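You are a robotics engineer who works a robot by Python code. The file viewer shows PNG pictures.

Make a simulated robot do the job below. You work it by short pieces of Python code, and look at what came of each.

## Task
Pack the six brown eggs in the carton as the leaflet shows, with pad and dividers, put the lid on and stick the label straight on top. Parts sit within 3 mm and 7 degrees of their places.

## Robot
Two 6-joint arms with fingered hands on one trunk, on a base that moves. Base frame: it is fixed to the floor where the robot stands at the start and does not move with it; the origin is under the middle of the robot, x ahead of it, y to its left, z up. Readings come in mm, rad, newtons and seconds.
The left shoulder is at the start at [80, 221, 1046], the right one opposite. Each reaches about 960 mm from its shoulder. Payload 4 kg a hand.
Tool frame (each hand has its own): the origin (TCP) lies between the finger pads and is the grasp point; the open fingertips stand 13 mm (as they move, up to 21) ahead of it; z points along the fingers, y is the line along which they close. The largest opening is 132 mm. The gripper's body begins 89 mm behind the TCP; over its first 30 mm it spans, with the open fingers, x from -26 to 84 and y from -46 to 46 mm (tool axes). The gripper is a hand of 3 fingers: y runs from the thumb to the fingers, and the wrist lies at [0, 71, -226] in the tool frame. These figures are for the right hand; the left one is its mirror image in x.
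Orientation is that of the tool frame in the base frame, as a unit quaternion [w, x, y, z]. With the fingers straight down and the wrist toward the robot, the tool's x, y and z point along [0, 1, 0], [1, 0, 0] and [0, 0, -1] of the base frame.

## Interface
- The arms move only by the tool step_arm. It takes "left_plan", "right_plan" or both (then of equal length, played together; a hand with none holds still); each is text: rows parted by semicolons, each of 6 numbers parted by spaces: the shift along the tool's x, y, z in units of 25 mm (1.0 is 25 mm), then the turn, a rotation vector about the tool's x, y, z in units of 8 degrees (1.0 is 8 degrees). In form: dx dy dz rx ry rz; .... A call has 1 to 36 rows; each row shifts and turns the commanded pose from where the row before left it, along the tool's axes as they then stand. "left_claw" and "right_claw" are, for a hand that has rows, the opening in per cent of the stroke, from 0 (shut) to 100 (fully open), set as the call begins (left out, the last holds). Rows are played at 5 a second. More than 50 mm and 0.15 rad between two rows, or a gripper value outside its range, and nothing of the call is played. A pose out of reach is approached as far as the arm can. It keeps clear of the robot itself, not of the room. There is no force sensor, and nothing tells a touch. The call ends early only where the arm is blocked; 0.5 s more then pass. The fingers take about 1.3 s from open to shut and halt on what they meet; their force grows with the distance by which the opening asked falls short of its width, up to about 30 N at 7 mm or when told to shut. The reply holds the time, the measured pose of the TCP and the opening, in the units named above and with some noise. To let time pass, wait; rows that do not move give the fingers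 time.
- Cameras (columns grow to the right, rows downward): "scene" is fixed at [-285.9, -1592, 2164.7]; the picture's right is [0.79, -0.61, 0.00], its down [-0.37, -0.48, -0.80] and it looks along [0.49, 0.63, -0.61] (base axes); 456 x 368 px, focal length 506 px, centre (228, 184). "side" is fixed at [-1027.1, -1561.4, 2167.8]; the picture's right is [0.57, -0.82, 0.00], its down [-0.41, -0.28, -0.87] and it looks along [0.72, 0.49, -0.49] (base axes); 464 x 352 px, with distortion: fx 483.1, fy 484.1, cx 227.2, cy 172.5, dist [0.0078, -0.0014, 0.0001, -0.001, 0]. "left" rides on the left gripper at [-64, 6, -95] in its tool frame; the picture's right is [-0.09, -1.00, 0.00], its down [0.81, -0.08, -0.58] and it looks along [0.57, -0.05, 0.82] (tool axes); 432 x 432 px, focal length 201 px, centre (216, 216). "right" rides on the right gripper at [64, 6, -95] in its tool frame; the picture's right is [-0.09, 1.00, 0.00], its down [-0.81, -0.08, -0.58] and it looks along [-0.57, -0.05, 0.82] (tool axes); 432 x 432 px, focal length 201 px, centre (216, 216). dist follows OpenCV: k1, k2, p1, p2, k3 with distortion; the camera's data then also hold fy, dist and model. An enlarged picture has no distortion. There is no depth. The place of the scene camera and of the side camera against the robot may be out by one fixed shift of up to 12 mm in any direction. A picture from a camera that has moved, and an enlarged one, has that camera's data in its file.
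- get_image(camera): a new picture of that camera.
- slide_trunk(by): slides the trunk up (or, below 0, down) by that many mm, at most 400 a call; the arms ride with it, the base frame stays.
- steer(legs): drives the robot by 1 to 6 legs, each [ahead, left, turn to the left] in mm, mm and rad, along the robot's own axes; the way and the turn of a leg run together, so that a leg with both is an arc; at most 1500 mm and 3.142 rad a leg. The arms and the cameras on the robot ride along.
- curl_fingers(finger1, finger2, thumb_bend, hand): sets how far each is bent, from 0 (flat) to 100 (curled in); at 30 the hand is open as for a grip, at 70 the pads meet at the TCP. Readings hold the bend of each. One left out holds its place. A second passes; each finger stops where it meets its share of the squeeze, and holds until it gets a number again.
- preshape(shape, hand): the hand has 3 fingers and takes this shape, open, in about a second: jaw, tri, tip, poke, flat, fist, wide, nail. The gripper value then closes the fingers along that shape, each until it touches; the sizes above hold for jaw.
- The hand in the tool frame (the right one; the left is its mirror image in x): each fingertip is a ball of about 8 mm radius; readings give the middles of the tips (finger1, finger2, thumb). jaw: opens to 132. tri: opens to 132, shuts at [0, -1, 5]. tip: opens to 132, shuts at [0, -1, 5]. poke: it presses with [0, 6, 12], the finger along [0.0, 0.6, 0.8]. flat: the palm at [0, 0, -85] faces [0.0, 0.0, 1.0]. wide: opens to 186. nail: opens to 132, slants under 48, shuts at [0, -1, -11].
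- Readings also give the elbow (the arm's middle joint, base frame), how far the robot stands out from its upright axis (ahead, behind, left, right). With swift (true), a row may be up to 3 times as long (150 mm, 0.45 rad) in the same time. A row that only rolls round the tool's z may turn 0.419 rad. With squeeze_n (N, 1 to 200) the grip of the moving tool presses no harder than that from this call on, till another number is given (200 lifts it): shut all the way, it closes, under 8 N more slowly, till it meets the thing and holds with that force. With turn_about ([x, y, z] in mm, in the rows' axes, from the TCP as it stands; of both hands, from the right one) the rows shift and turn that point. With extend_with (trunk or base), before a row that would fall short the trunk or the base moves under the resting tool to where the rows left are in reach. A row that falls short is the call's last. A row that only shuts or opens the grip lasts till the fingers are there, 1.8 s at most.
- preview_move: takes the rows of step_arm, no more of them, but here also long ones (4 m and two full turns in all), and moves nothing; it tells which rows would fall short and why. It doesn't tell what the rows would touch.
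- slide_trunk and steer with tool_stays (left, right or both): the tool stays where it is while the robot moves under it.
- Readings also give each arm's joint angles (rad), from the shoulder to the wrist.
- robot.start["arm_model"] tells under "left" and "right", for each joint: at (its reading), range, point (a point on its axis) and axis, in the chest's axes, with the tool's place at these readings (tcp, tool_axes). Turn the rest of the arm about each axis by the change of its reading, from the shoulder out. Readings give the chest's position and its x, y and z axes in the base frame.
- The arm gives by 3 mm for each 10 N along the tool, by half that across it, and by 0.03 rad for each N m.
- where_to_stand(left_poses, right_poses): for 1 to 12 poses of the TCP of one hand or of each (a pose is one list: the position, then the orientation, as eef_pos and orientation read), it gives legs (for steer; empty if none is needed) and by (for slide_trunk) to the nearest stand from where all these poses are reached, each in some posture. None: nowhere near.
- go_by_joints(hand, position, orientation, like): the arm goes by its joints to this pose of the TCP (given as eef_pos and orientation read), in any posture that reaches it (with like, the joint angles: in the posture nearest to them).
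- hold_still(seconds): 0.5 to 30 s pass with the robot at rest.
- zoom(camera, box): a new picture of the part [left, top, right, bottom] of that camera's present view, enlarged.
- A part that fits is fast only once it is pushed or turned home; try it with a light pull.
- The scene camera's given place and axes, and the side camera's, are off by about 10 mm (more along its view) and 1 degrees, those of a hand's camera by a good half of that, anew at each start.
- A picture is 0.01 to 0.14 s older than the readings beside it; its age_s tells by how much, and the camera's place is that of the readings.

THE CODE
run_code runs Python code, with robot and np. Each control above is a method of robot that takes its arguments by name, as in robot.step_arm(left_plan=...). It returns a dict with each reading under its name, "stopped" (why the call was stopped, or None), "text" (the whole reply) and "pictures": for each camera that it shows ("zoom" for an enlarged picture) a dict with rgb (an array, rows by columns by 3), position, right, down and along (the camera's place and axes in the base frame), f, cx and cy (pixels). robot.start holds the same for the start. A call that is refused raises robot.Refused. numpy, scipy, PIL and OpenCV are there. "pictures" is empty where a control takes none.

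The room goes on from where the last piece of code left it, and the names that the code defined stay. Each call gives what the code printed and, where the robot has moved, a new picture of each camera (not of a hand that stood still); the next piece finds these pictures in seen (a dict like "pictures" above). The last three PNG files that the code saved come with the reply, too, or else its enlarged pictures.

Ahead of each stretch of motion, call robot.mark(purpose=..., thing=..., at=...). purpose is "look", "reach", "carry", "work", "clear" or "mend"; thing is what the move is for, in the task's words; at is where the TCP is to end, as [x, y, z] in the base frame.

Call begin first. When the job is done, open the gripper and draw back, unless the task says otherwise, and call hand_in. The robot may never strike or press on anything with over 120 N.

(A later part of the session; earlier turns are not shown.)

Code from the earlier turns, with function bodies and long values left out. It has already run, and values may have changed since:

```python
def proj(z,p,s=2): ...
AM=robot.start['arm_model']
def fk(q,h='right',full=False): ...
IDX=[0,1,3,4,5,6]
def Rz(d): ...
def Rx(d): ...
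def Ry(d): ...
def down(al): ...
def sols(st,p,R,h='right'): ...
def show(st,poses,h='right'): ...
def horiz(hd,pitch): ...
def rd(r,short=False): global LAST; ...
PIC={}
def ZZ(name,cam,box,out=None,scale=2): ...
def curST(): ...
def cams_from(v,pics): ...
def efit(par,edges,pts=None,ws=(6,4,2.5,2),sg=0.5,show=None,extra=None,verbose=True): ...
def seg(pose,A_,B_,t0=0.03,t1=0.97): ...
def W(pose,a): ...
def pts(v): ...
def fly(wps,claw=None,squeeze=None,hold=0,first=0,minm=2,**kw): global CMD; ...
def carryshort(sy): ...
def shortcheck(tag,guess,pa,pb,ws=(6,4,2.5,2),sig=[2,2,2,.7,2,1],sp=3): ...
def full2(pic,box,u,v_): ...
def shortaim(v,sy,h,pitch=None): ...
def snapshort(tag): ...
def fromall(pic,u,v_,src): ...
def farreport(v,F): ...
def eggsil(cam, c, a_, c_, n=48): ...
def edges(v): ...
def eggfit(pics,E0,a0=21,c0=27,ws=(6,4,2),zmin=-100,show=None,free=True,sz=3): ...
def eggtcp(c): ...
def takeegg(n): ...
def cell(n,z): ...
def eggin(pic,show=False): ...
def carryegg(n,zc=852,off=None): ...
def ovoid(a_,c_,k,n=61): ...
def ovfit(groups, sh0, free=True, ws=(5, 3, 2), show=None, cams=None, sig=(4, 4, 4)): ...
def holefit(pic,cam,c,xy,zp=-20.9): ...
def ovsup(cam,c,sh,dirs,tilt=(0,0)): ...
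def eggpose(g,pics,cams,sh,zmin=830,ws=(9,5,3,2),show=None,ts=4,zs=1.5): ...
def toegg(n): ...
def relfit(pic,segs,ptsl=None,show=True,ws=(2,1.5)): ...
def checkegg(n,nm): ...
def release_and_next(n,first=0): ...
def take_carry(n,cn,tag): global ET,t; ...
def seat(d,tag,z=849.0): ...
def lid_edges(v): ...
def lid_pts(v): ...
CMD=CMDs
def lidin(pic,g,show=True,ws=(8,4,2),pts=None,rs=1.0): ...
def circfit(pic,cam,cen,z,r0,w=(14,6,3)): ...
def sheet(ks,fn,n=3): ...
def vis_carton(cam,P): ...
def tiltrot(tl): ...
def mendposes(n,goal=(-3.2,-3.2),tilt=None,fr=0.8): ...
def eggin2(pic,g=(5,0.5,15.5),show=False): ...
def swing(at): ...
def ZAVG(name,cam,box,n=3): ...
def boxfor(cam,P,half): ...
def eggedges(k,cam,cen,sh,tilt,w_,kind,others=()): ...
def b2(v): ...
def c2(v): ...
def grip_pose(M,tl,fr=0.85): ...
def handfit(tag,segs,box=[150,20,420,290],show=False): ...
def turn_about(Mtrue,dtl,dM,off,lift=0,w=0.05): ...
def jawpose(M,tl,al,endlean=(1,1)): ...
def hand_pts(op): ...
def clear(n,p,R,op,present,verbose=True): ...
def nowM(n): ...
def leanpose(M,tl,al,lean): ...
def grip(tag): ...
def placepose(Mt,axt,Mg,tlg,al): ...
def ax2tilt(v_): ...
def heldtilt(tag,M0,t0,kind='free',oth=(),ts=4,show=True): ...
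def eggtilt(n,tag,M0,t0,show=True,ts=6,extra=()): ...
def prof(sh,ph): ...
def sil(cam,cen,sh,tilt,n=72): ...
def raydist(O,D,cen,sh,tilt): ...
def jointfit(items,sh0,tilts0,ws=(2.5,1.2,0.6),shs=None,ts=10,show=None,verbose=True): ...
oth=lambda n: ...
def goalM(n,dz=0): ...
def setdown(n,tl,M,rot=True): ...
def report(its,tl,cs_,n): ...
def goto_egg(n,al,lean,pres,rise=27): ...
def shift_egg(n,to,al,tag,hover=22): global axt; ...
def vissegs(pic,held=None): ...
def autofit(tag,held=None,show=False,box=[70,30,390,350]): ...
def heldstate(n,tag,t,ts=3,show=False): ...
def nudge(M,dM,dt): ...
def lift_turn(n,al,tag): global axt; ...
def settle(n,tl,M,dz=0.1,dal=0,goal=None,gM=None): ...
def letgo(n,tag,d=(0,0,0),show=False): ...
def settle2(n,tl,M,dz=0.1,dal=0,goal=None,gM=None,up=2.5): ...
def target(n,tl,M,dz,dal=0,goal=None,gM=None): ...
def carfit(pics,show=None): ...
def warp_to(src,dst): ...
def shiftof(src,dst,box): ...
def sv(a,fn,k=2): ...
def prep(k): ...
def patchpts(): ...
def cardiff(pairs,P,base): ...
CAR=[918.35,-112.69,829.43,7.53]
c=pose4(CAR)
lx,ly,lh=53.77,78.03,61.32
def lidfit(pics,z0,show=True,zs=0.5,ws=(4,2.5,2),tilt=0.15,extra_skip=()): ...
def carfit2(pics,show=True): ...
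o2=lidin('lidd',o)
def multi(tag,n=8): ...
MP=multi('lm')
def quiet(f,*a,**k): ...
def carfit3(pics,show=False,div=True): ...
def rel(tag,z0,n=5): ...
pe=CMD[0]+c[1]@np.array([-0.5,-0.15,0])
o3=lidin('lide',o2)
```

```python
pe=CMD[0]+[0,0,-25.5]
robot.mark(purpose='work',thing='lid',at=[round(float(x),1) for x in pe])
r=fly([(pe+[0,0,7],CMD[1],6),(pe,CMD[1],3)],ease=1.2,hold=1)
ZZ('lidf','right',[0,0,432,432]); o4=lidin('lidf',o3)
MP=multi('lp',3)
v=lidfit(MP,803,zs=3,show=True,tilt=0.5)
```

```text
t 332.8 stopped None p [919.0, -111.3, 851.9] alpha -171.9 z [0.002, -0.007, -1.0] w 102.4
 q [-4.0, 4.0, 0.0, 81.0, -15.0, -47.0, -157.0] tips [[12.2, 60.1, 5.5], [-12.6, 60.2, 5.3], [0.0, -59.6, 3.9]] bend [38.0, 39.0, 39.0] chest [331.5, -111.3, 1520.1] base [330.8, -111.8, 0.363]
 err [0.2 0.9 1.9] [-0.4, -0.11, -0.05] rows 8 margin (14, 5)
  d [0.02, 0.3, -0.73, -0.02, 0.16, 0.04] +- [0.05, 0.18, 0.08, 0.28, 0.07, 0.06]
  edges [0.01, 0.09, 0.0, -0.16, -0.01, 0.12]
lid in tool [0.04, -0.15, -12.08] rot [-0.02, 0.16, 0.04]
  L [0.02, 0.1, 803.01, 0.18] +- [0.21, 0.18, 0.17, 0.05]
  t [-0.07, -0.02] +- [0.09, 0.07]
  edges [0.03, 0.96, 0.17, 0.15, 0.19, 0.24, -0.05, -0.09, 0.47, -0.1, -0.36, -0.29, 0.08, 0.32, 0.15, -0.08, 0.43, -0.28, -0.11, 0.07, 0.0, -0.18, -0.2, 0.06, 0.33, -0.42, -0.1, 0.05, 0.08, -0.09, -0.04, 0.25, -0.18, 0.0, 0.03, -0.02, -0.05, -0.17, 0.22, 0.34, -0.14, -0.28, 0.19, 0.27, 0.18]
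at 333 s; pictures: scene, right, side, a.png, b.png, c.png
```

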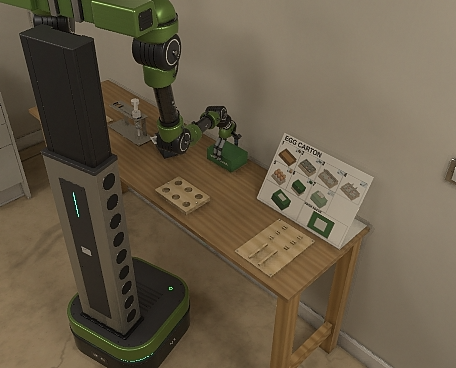

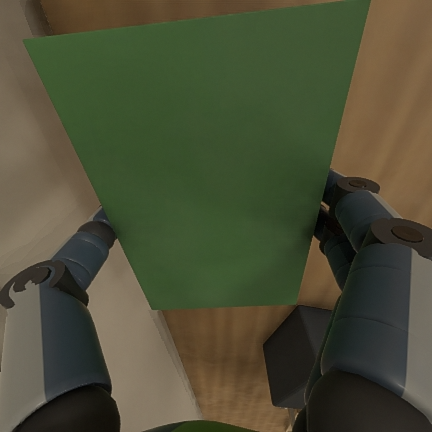

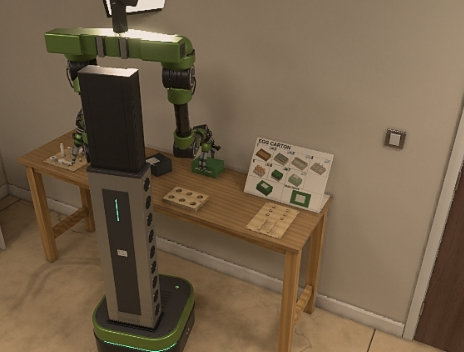

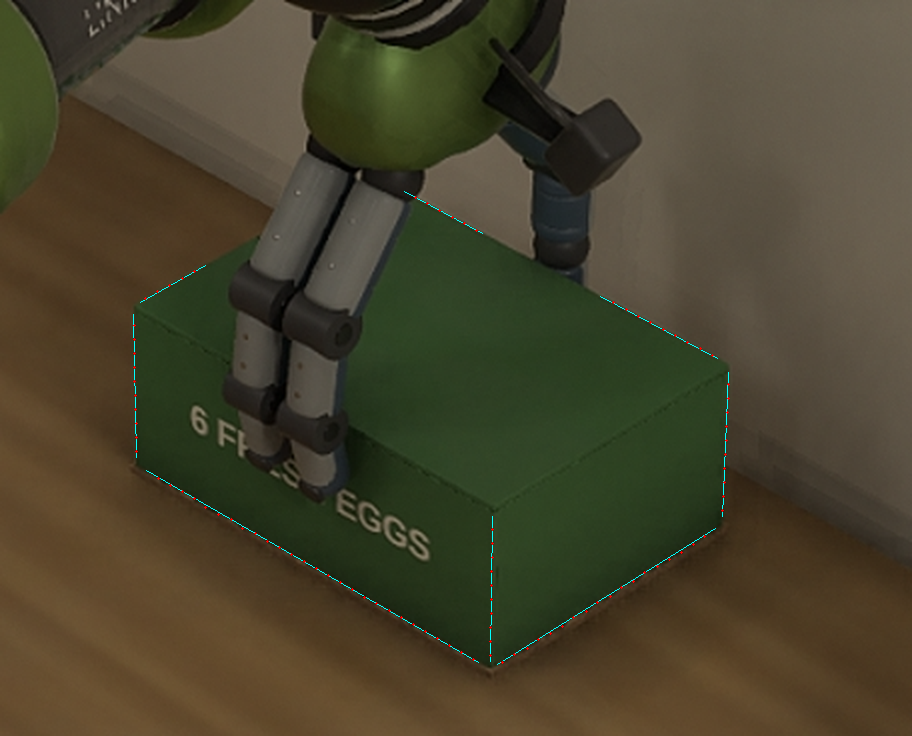

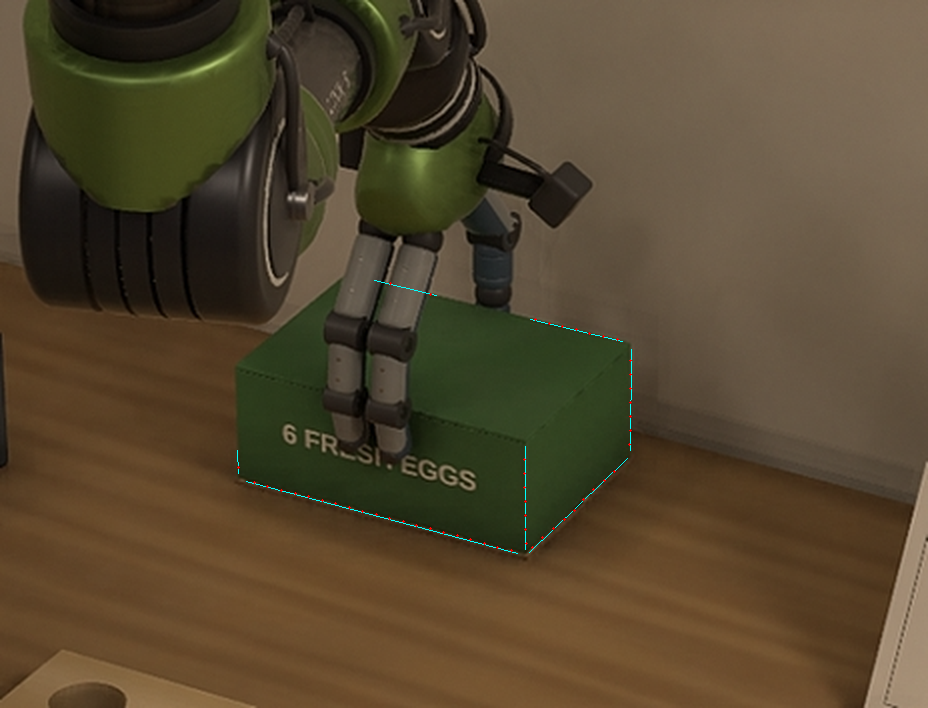

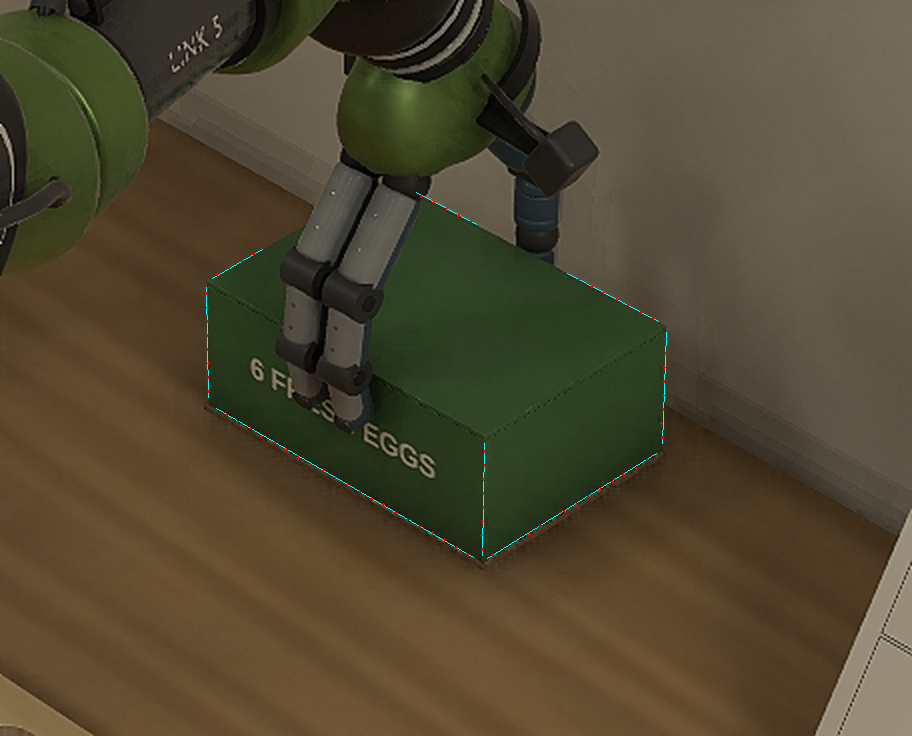

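```python
LIDF=np.r_[c[0][:2]+c[1][:2,:2]@v['L'][:2],v['L'][2]+lh,CAR[3]+v['L'][3]]; print(LIDF)
print([(k,PIC[k]['cam'],PIC[k]['state']) for k in PIC if 'lab' in k])
sv(PIC['labA']['rgb']*1.3,'a.png'); sv(PIC['labB']['rgb']*1.3,'b.png'); sv(PIC['sc_lab2']['rgb']*1.3,'c.png')
```

```text
[ 918.4 -112.6  864.3    7.7]
[('sc_label1', 'scene', 2), ('side_label1', 'side', 2), ('sc_label', 'scene', -1), ('sc_lab2', 'scene', -1), ('labA', 'right', 75), ('labB', 'right', 77)]
at 333 s; pictures: a.png, b.png, c.png
```

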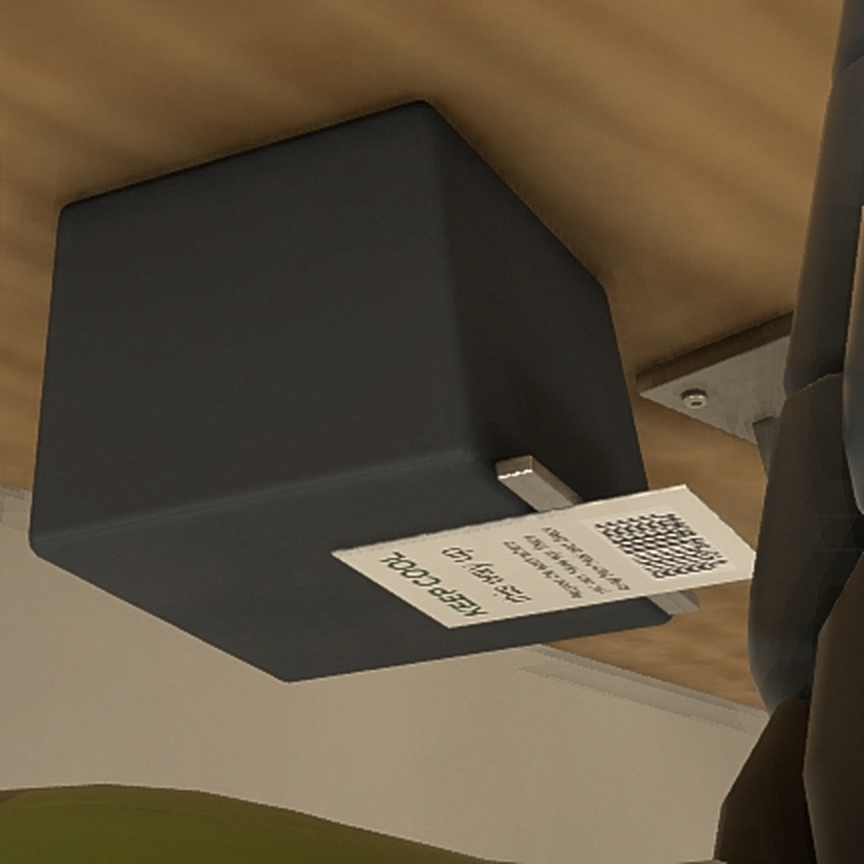

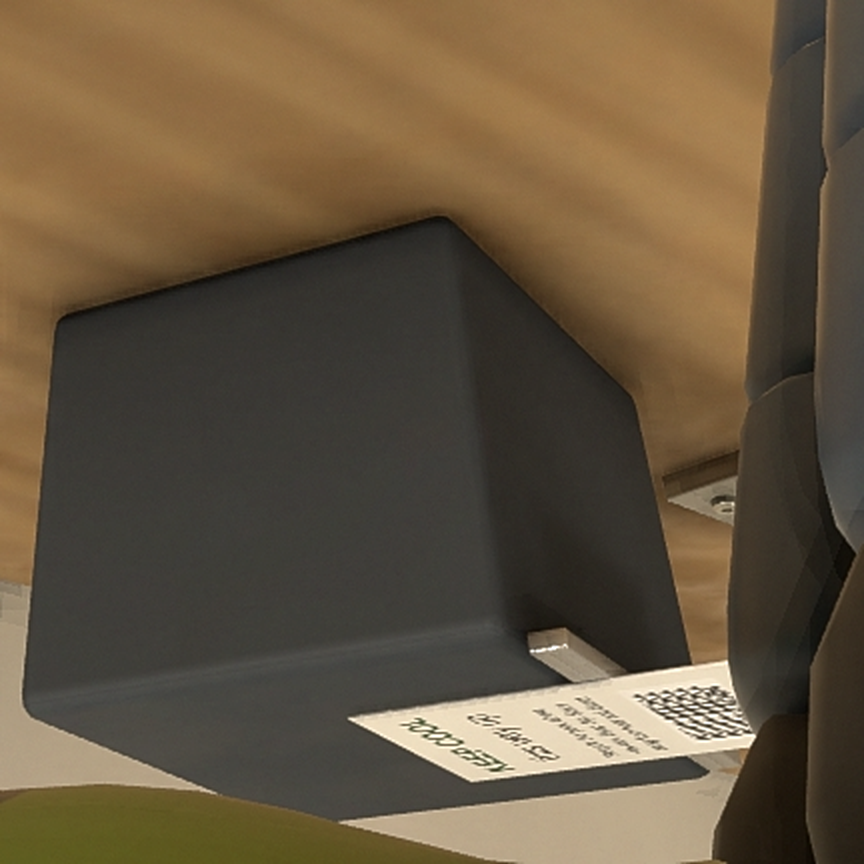

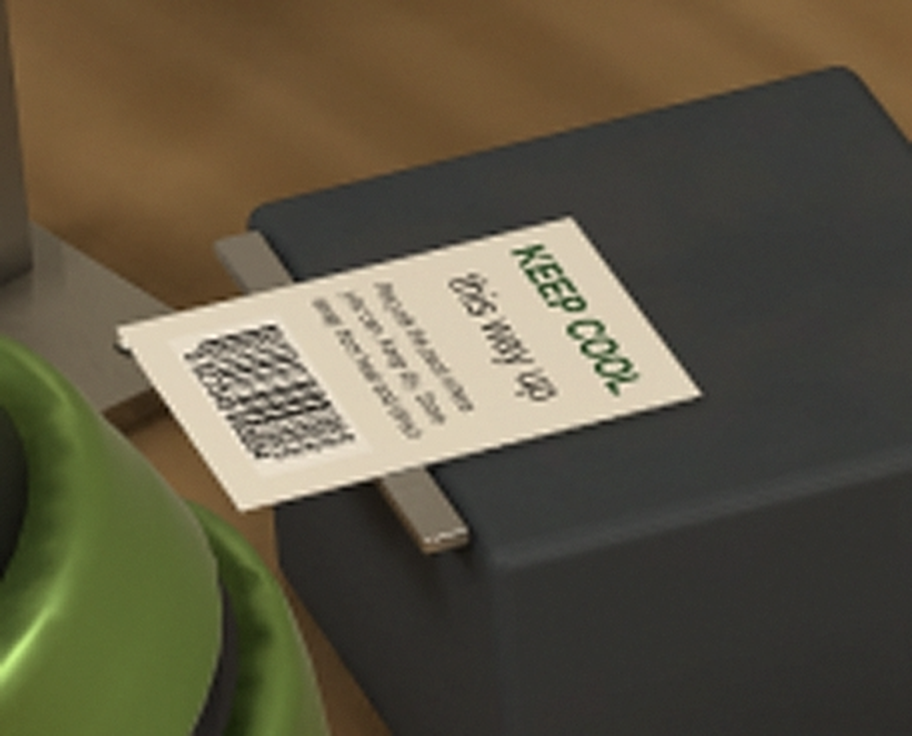

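```python
ZZ('labS','scene',[143,118,193,158],out='a.png'); ZZ('labD','side',[132,143,182,181],out='b.png'); ZZ('labL','left',[0,0,432,432],out='c.png')
```

```text
at 334 s; pictures: a.png, b.png, c.png
```

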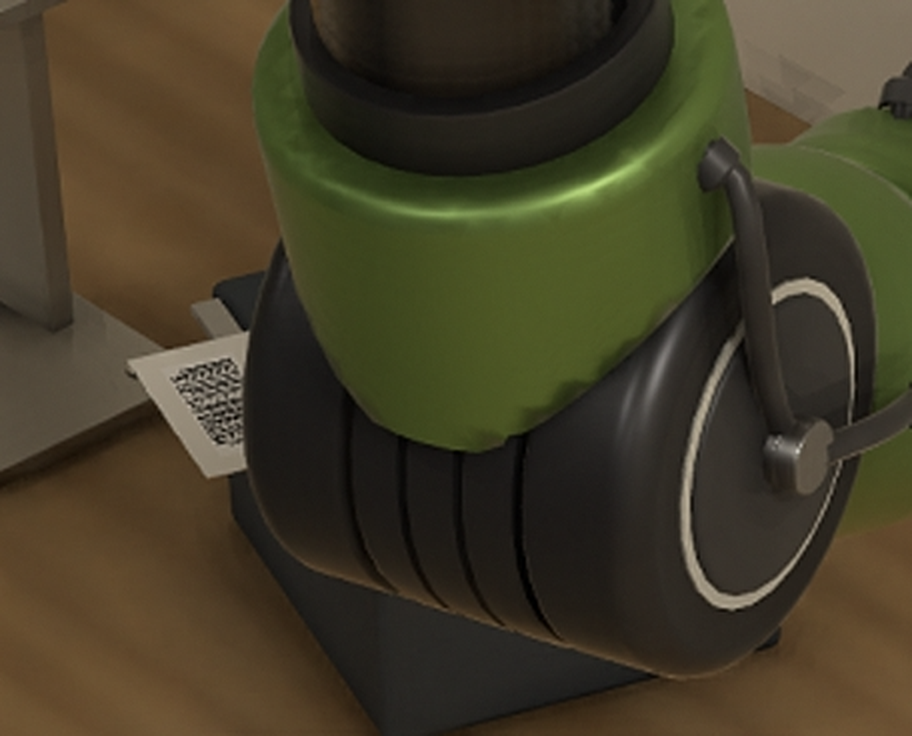

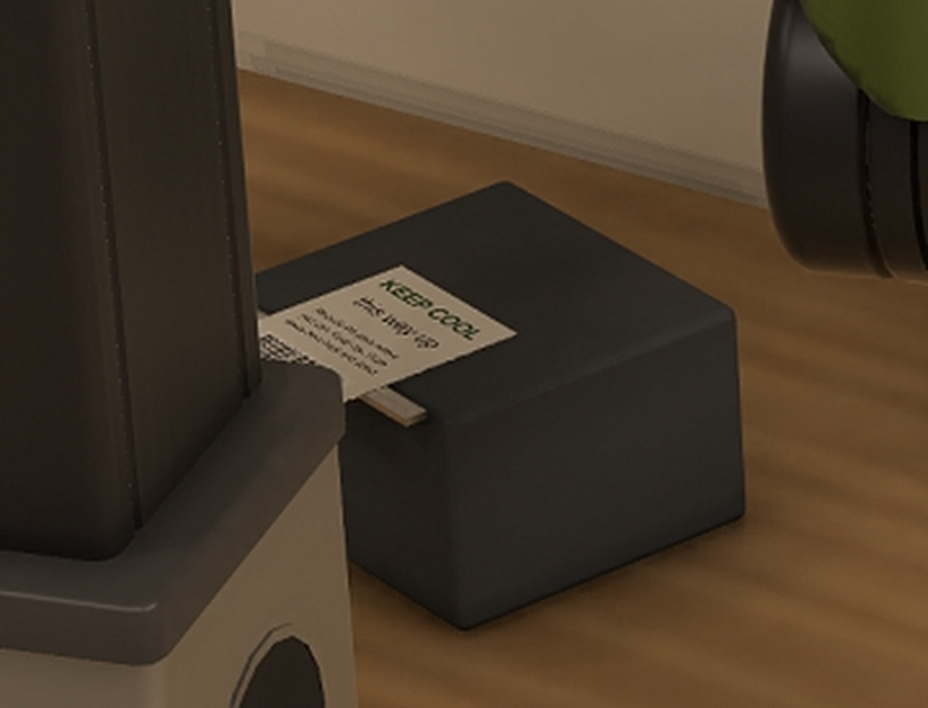

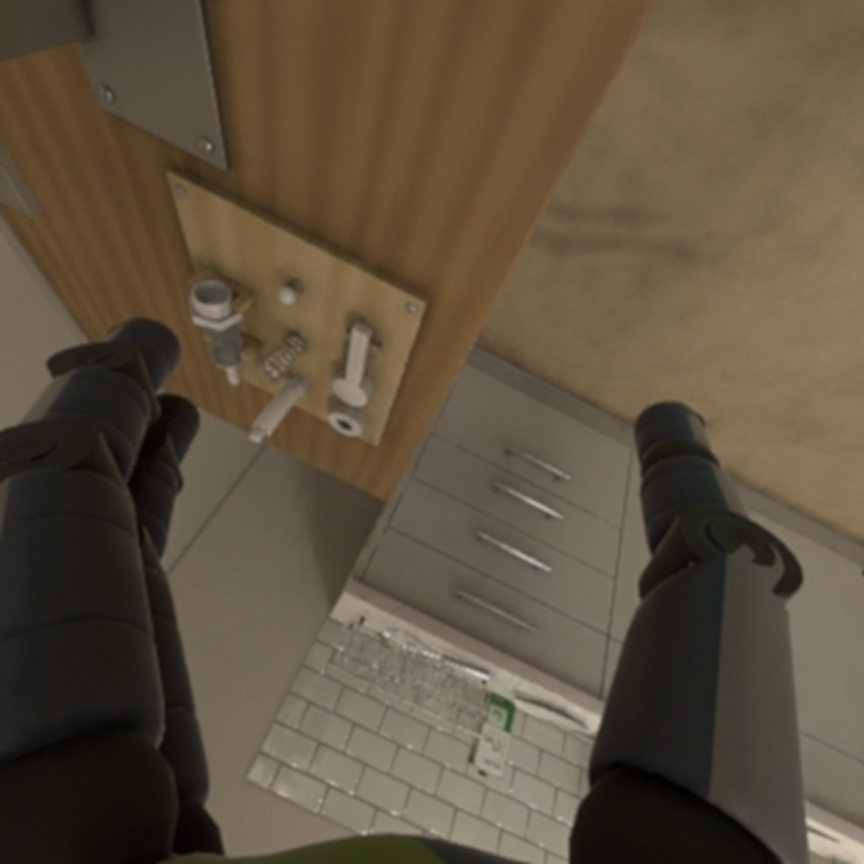

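```python
def LP(v):
    d=v['P']; return (d[:3],Rz(d[3])@Ry(d[4])@Rx(d[5]))
# label frame: x toward far end, y to the left
LPTS={'labA':{'fr':(331,551),'nr':(686,485),'fl':(450,628)},'labB':{'fr':(348,716),'fl':(470,782)},
 'sc_lab2':{'nl':(116,327),'fl':(570,216),'fr':(704,396),'nr':(240,512)},'labS':{'nl':(127,360),'nr':(208,478)},'labD':{'fl':(401,264),'fr':(518,331)}}
SG={'fr':(1,-1),'fl':(1,1),'nr':(-1,-1),'nl':(-1,1)}
def lpts(v):
    L=LP(v); a,b=v['S']; return [(k,W(L,(SG[n][0]*a,SG[n][1]*b,0)),np.array(uv,float),2) for k,D in LPTS.items() for n,uv in D.items()]
def ledges(v):
    L=LP(v); a,b=v['S']; E=[]
    R_=((-a,-b,0),(a,-b,0)); L_=((-a,b,0),(a,b,0)); F_=((a,-b,0),(a,b,0)); N_=((-a,-b,0),(-a,b,0))
    E+=[('labA',)+seg(L,*R_,0.03,0.97),('labA',)+seg(L,*L_,0.35,0.97),('labA',)+seg(L,*F_),('labA',)+seg(L,*N_,0.05,0.7)]
    E+=[('labB',)+seg(L,*R_,0.1,0.97),('labB',)+seg(L,*L_,0.35,0.97),('labB',)+seg(L,*F_)]
    E+=[('sc_lab2',)+seg(L,*e) for e in (R_,L_,F_,N_)]
    E+=[('labD',)+seg(L,*R_,0.35,0.97),('labD',)+seg(L,*L_,0.35,0.97),('labD',)+seg(L,*F_)]
    return E
v=efit({'P':(np.array([712,118,884,-12,5,0.]),[50,50,50,20,20,3]),'S':(np.array([44,30.]),10),'st75':(np.zeros(6),[.2,.2,.2,1,1,1]),'st77':(np.zeros(6),[.2,.2,.2,1,1,1]),'scene':(np.zeros(2),.5),'side':(np.zeros(2),.5)},ledges,lpts,ws=(3,2),show=['labA','sc_lab2','labD'])
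LAB=LP(v); LS=v['S'].copy()
for n,s in SG.items(): print(n,W(LAB,(s[0]*LS[0],s[1]*LS[1],0)))
VL=v
```

```text
P [717.47, 136.59, 876.03, -12.09, 0.07, 0.27] +- [1.01, 1.31, 0.97, 0.18, 0.16, 0.2]
  S [40.22, 30.15] +- [0.08, 0.19]
  st75 [-0.04, 0.18, 0.04, -1.0, 0.31, -0.15] +- [0.13, 0.15, 0.15, 0.98, 0.86, 0.7]
  st77 [-0.06, 0.21, 0.03, -0.2, 0.2, -0.05] +- [0.15, 0.16, 0.14, 0.88, 0.91, 0.7]
  scene [0.01, 0.19] +- [0.37, 0.42]
  side [0.12, 0.09] +- [0.32, 0.38]
  edges [0.04, -0.04, 0.09, 0.04, 0.0, -0.04, 0.07, 0.03, -0.0, 0.02, -0.02, -0.02, 0.14, -0.01]
fr [750.5  98.7 875.8]
fl [763.1 157.6 876.1]
nr [671.8 115.5 875.9]
nl [684.5 174.5 876.2]
at 334 s; pictures: a.png, b.png, c.png
```

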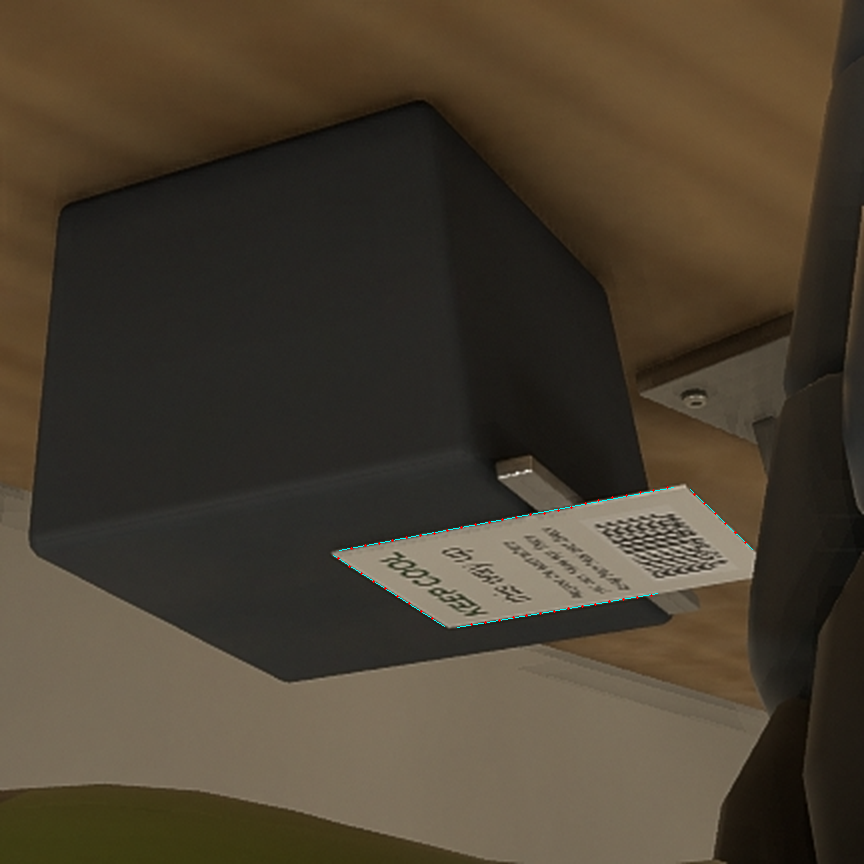

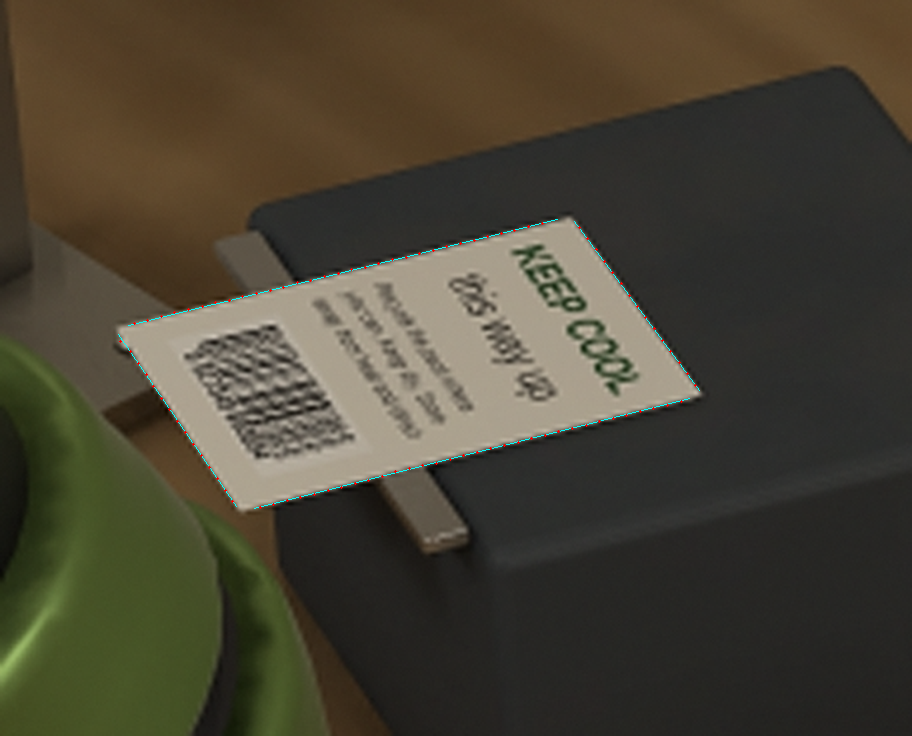

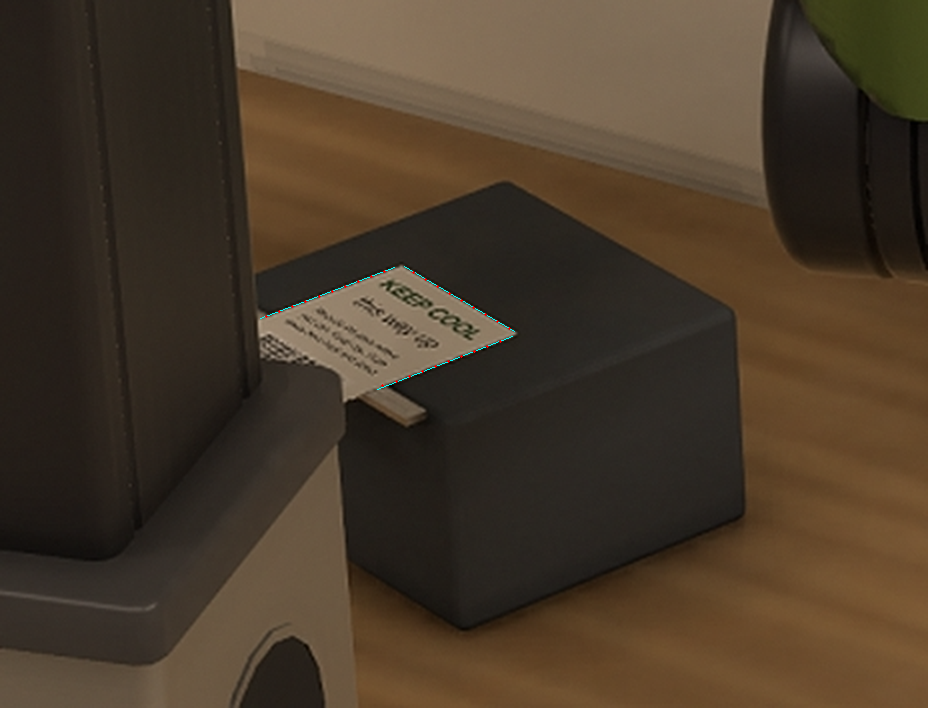

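```python
print(IDX); 
for h in ('left','right'):
    print(h,np.degrees(AM[h]['range']).round().tolist(),np.array(AM[h]['point']).round().tolist())
print({k:v for k,v in LAST.items() if k.startswith('left')})
st=curST(); print(st)
hd=-12.1; u=Rz(hd)[:,0]
ppick=LAB[0]-u*30
up_=Rz(LIDF[3]-90)[:,0]
poses={}
for pit in (0,8,15): poses['pick%d'%pit]=(ppick,horiz(hd,pit))
for pit in (15,20,30): poses['place%d'%pit]=(LIDF[:3]+up_*40-up_*70*np.cos(np.radians(pit+5))+[0,0,70*np.sin(np.radians(pit+5))],horiz(LIDF[3]-90,pit))
show(st,poses,'left')
def joints(st,q,h): return np.array([Rz(st[2])@np.array(p_)+[st[0],st[1],st[3]] for p_ in fk(q,h,True)[2]])
for n_,(p_,R_) in poses.items():
    for q,m,e in sols(st,p_,R_,'left'):
        if m>-0.1: print(n_,np.degrees(q[IDX]).round().tolist(),joints(st,q,'left')[3:].round().tolist())
print('right now',joints(st,np.array(LAST['right_joint angles']),'right').round().tolist())
print('left now',joints(st,np.array(LAST['left_joint angles']),'left').round().tolist())
```

```text
[0, 1, 3, 4, 5, 6]
left [[-107.0, 107.0], [-66.0, 124.0], [0.0, 0.0], [2.0, 147.0], [-164.0, 164.0], [-115.0, 115.0], [-172.0, 172.0]] [[78.0, 221.0, 104.0], [78.0, 221.0, 0.0], [41.0, 196.0, -103.0], [-16.0, 159.0, -360.0], [81.0, 222.0, -373.0], [270.0, 346.0, -322.0], [246.0, 367.0, -384.0]]
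right [[-107.0, 107.0], [-66.0, 124.0], [0.0, 0.0], [2.0, 147.0], [-164.0, 164.0], [-115.0, 115.0], [-172.0, 172.0]] [[78.0, -221.0, 104.0], [78.0, -221.0, 0.0], [188.0, -225.0, -22.0], [453.0, -234.0, -38.0], [432.0, -233.0, 76.0], [318.0, -229.0, 278.0], [273.0, -229.0, 224.0]]
{'left_eef_pos': [440.3, 390.5, 974.7], 'left_orientation': [-0.048, 0.55, 0.798, 0.242], 'left_gripper_width': 132.0, 'left_shape': 'jaw', 'left_bend': [30.0, 30.0, 30.0], 'left_fingertips': [[-12.4, 74.5, 5.1], [11.9, 74.7, 5.0], [-0.6, -74.3, 4.1]], 'left_joint angles': [0.576, -0.401, 0.0, 2.19, -0.487, -1.892, -0.583], 'left_elbow': [263.8, 32.1, 1160.2]}
(331.5, -111.3, np.float64(20.903410038856673), 1520.1)
stand (331.5, -111.3, np.float64(20.903410038856673), 1520.1) shoulder [ 325.8  122.9 1520.4]
pick0        [  4 -23  81  65 -31 -87] m  43 | [   4  -23   81 -115   31   93] m  43 [ 224.   75. 1161.]
pick8        [  2 -25  88  42 -35 -64] m  41 | [   2  -25   88 -138   35  116] m  26 [ 213.   75. 1164.]
pick15       [ -1 -25  93  28 -41 -49] m  41 | [  -1  -25   93 -152   41  131] m  12 [ 208.   80. 1165.]
place15       none
place20       none
place30       none
pick0 [4.0, -23.0, 81.0, 65.0, -31.0, -87.0] [[224.0, 75.0, 1161.0], [290.0, 106.0, 1070.0], [468.0, 190.0, 947.0], [520.0, 179.0, 902.0]]
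pick0 [4.0, -23.0, 81.0, -115.0, 31.0, 93.0] [[224.0, 75.0, 1161.0], [290.0, 106.0, 1070.0], [468.0, 190.0, 947.0], [520.0, 179.0, 902.0]]
pick8 [2.0, -25.0, 88.0, 42.0, -35.0, -64.0] [[213.0, 75.0, 1164.0], [288.0, 107.0, 1081.0], [479.0, 188.0, 977.0], [525.0, 178.0, 925.0]]
pick8 [2.0, -25.0, 88.0, -138.0, 35.0, 116.0] [[213.0, 75.0, 1164.0], [288.0, 107.0, 1081.0], [479.0, 187.0, 977.0], [525.0, 178.0, 925.0]]
pick15 [-1.0, -25.0, 93.0, 28.0, -41.0, -49.0] [[208.0, 80.0, 1165.0], [290.0, 110.0, 1089.0], [493.0, 185.0, 1003.0], [532.0, 176.0, 945.0]]
pick15 [-1.0, -25.0, 93.0, -152.0, 41.0, 131.0] [[208.0, 80.0, 1165.0], [290.0, 110.0, 1089.0], [493.0, 185.0, 1003.0], [532.0, 176.0, 945.0]]
right now [[483.0, -290.0, 1624.0], [483.0, -290.0, 1520.0], [490.0, -286.0, 1408.0], [541.0, -263.0, 1149.0], [637.0, -218.0, 1101.0], [847.0, -121.0, 1079.0], [892.0, -115.0, 1026.0]]
left now [[326.0, 123.0, 1624.0], [326.0, 123.0, 1520.0], [300.0, 87.0, 1417.0], [261.0, 33.0, 1160.0], [328.0, 126.0, 1147.0], [462.0, 309.0, 1198.0], [432.0, 321.0, 1136.0]]
at 334 s; pictures: none, as the robot has not moved
```

```python
def placeL(pit,lean=4,dep=9,extra=0):
    ph=np.radians(pit+lean); L=80-dep
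    return LIDF[:3]+up_*40-up_*L*np.cos(ph)+[0,0,L*np.sin(ph)+0.5+extra],horiz(LIDF[3]-90,pit)
posesL={'pre':(ppick-u*45,horiz(hd,2)),'pick':(ppick,horiz(hd,2)),'mid':(np.array([800,20,930.]),horiz(-45,12)),'hover':placeL(21,extra=25),'place':placeL(21),'back':(placeL(21)[0]-up_*40+[0,0,5],placeL(21)[1])}
posesR={'wait':(LIDF[:3]+up_*55+[0,0,60],down(97.7)),'press':(LIDF[:3]+up_*42+[0,0,14],down(97.7)),'end':(LIDF[:3]-up_*25+[0,0,14],down(97.7))}
for dz in (-70,-100,-130):
    st2=(st[0],st[1],st[2],st[3]+dz); show(st2,posesL,'left'); show(st2,posesR,'right')
```

```text
stand (331.5, -111.3, np.float64(20.903410038856673), 1450.1) shoulder [ 325.8  122.9 1450.4]
pre          [ 16 -34 102  52 -46 -80] m  32 | [  16  -34  102 -128   46  100] m  32 [ 185.   16. 1118.]
pick         [  4 -29 100  46 -38 -66] m  37 | [   4  -29  100 -134   38  114] m  30 [ 189.   60. 1105.]
mid          [-14  -8  99  31 -69 -58] m  46 | [ -14   -8   99 -149   69  122] m  15 [ 314.  122. 1074.]
hover        [-24  32  50  29 -78 -85] m  37 | [ -24   32   50 -151   78   95] m  13 [ 558.  112. 1153.]
place        [-24  34  42  30 -73 -88] m  40 | [ -24   34   42 -150   73   92] m  14 [ 568.  111. 1162.]
back         [-20  32  46  30 -77 -90] m  38 | [ -20   32   46 -150   77   90] m  14 [ 558.  128. 1153.]
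stand (331.5, -111.3, np.float64(20.903410038856673), 1450.1) shoulder [ 483.4 -289.8 1450.4]
wait         [  -3   15   90  -42 -112  -87] m   3 | [ -3  15  90 138 112  93] m   3 [ 606. -235. 1098.]
press        [  -5   15   82  -40 -107  -81] m   8 | [ -5  15  82 140 107  99] m   8 [ 604. -232. 1098.]
end          [ -12   19   77  -38 -110  -74] m   5 | [-12  19  77 142 110 106] m   5 [ 616. -204. 1108.]
stand (331.5, -111.3, np.float64(20.903410038856673), 1420.1) shoulder [ 325.8  122.9 1420.4]
pre          [ 16 -36 108  49 -48 -75] m  30 | [  16  -36  108 -131   48  105] m  30 [ 176.    9. 1094.]
pick         [  4 -31 106  42 -42 -61] m  35 | [   4  -31  106 -138   42  119] m  26 [ 179.   55. 1080.]
mid          [-14  -8 104  31 -74 -55] m  41 | [ -14   -8  104 -149   74  125] m  15 [ 313.  121. 1044.]
hover        [-24  31  57  29 -83 -82] m  32 | [ -24   31   57 -151   83   98] m  13 [ 550.  112. 1118.]
place        [-24  32  51  29 -79 -84] m  36 | [ -24   32   51 -151   79   96] m  13 [ 556.  112. 1122.]
back         [-20  30  54  29 -82 -87] m  33 | [ -20   30   54 -151   82   93] m  13 [ 548.  128. 1116.]
stand (331.5, -111.3, np.float64(20.903410038856673), 1420.1) shoulder [ 483.4 -289.8 1420.4]
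wait         [  -3   16   94  -43 -115  -91] m  -0 | [ -3  16  94 137 115  89] m  -0 [ 611. -233. 1070.]
press        [  -5   15   87  -41 -111  -84] m   4 | [ -5  15  87 139 111  96] m   4 [ 606. -231. 1069.]
end          [ -12   19   81  -40 -114  -77] m   1 | [-12  19  81 140 114 103] m   1 [ 617. -204. 1079.]
stand (331.5, -111.3, np.float64(20.903410038856673), 1390.1) shoulder [ 325.8  122.9 1390.4]
pre          [ 16 -38 114  46 -51 -71] m  28 | [  16  -38  114 -134   51  109] m  28 [ 168.    3. 1070.]
pick         [  4 -33 112  39 -45 -56] m  33 | [   4  -33  112 -141   45  124] m  23 [ 171.   51. 1054.]
mid          [-14  -8 109  30 -78 -52] m  37 | [ -14   -8  109 -150   78  128] m  14 [ 315.  122. 1014.]
hover        [-24  30  63  29 -88 -79] m  27 | [ -24   30   63 -151   88  101] m  13 [ 547.  112. 1085.]
place        [-24  31  58  29 -84 -81] m  31 | [ -24   31   58 -151   84   99] m  13 [ 550.  112. 1087.]
back         [-20  29  61  29 -87 -84] m  28 | [ -20   29   61 -151   87   96] m  13 [ 543.  128. 1082.]
stand (331.5, -111.3, np.float64(20.903410038856673), 1390.1) shoulder [ 483.4 -289.8 1390.4]
wait         [  -3   17   97  -45 -119  -95] m  -4 | [ -3  17  97 135 119  85] m  -4 [ 617. -230. 1043.]
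press        [  -5   16   91  -42 -114  -88] m   1 | [ -5  16  91 138 114  92] m   1 [ 609. -230. 1040.]
end          [ -12   20   86  -41 -118  -81] m  -3 | [-12  20  86 139 118  99] m  -3 [ 620. -202. 1050.]
at 334 s; pictures: none, as the robot has not moved
```

```python
ZZ('stS','scene',[100,85,190,158],out='a.png'); ZZ('stD','side',[40,110,180,190],out='b.png')
sv(PIC['sc_label']['rgb']*1.3,'c.png')
```

```text
at 334 s; pictures: a.png, b.png, c.png
```

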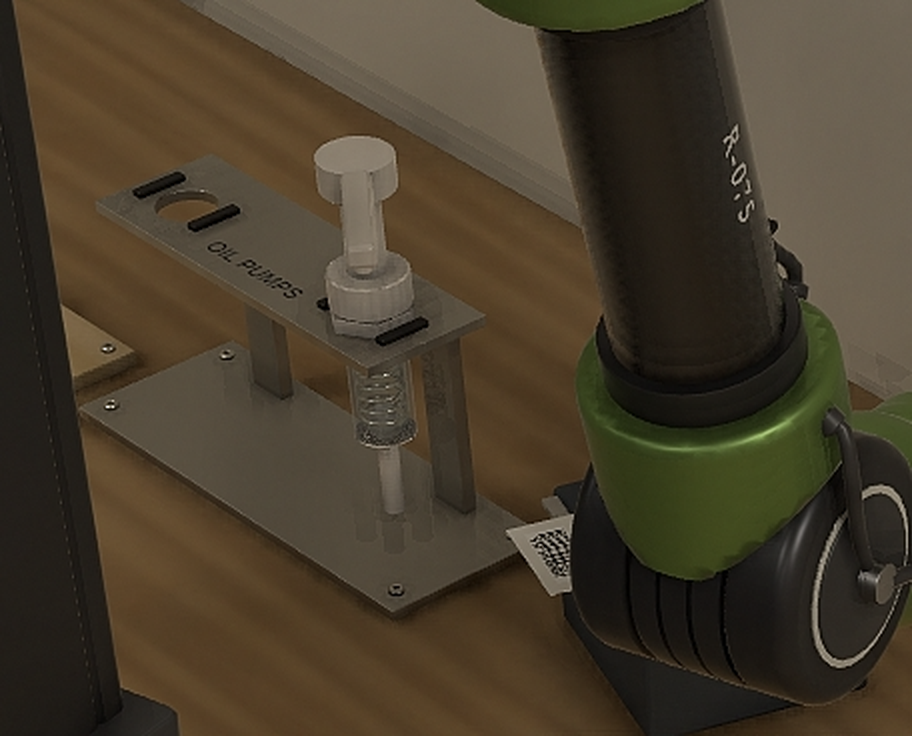

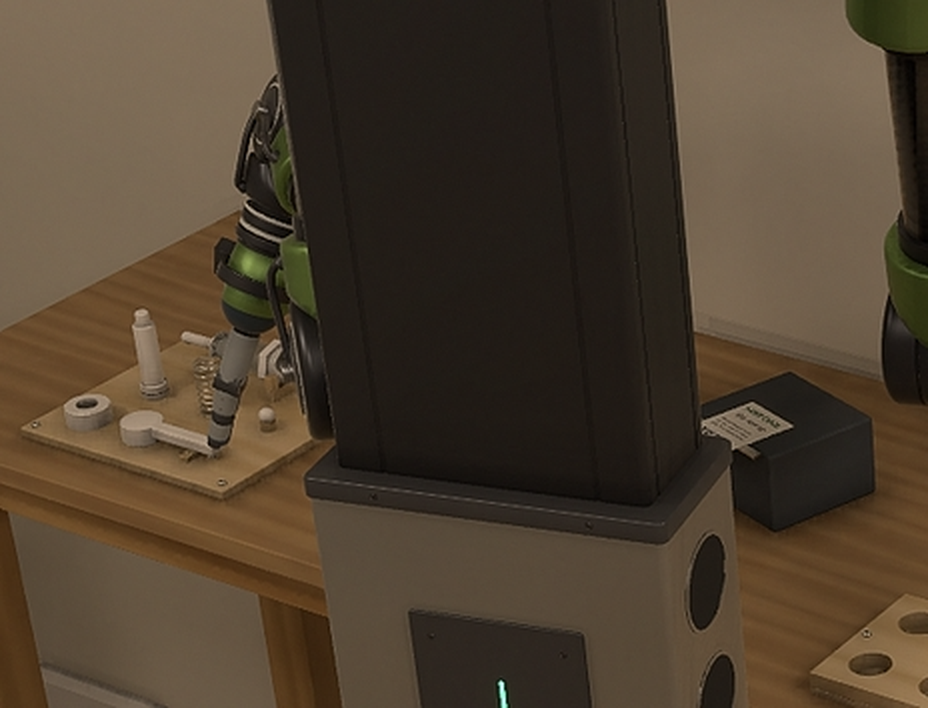

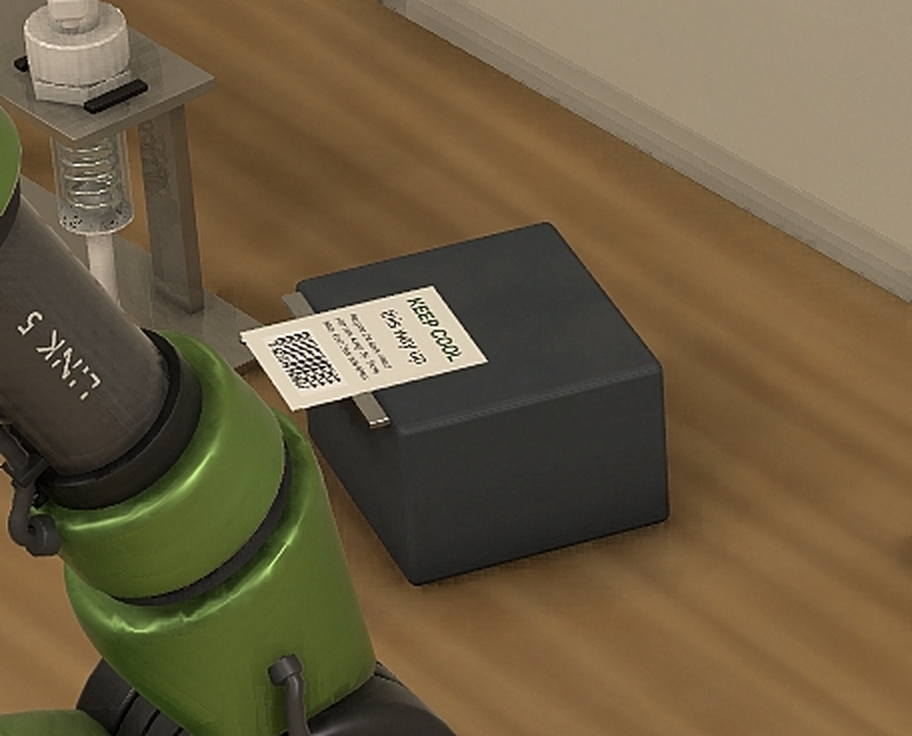

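```python
cs=cams_from({},['stS','sc_label','labD']); K=cs['stS']
def oz(cam,uv,z):
    d=cam['right']*(uv[0]/2-cam['cx'])/cam['f']+cam['down']*(uv[1]/2-cam['cy'])/cam['f']+cam['along']; return cam['position']+d*(z-cam['position'][2])/d[2]
for uv in ((392,610),(84,410),(232,343),(535,548),(466,513),(395,530)): print(uv,oz(K,uv,806))
pb=oz(K,(466,513),806)
for z in (900,910,920,930,940): print(z,proj(K,np.r_[pb[:2],z]))
for z in (925,935):
    print(z,[oz(K,uv,z).round().tolist() for uv in ((367,365),(486,315),(210,154),(97,200),(372,325))])
pc=oz(K,(372,325),930)
for z in (1000,1011,1020,1030): print(z,proj(K,np.r_[pc[:2],z]))
print('nozzle',oz(K,(360,250),1000),oz(K,(360,250),1010))
K2=cs['sc_label']; DISP=np.array([oz(K2,uv,875) for uv in ((400,436),(662,366),(550,222),(296,282))]); print(DISP, oz(K2,(415,585),800.5),oz(K2,(668,520),800.5))
print('bar',[oz(K2,uv,875).round(1).tolist() for uv in ((370,424),(389,419),(283,297),(300,292))])
```

```text
(392, 610) [657.3 244.7 806. ]
(84, 410) [628.  497.2 806. ]
(232, 343) [719.7 509.6 806. ]
(535, 548) [740.1 249.2 806. ]
(466, 513) [730.1 296.8 806. ]
(395, 530) [694.7 304.8 806. ]
900 [448.5 347.5]
910 [446.6 329.4]
920 [444.6 311.3]
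930 [442.7 293. ]
940 [440.8 274.7]
925 [[672.0, 269.0, 925.0], [740.0, 274.0, 925.0], [714.0, 493.0, 925.0], [647.0, 486.0, 925.0], [692.0, 299.0, 925.0]]
935 [[664.0, 254.0, 935.0], [731.0, 259.0, 935.0], [706.0, 476.0, 935.0], [639.0, 469.0, 935.0], [684.0, 284.0, 935.0]]
1000 [356.8 193.9]
1011 [354.3 172.8]
1020 [352.3 155.5]
1030 [350.1 136.2]
nozzle [ 662.9  245.4 1000. ] [ 654.8  229.6 1010. ]
[[695.6  77.4 875. ]
 [802.3  56.3 875. ]
 [827.1 170.4 875. ]
 [722.7 194.5 875. ]] [700.1  83.  800.5] [803.5  59.3 800.5]
bar [[691.0, 91.3, 875.0], [698.6, 89.8, 875.0], [712.7, 188.3, 875.0], [720.0, 187.3, 875.0]]
at 334 s; pictures: none, as the robot has not moved
```

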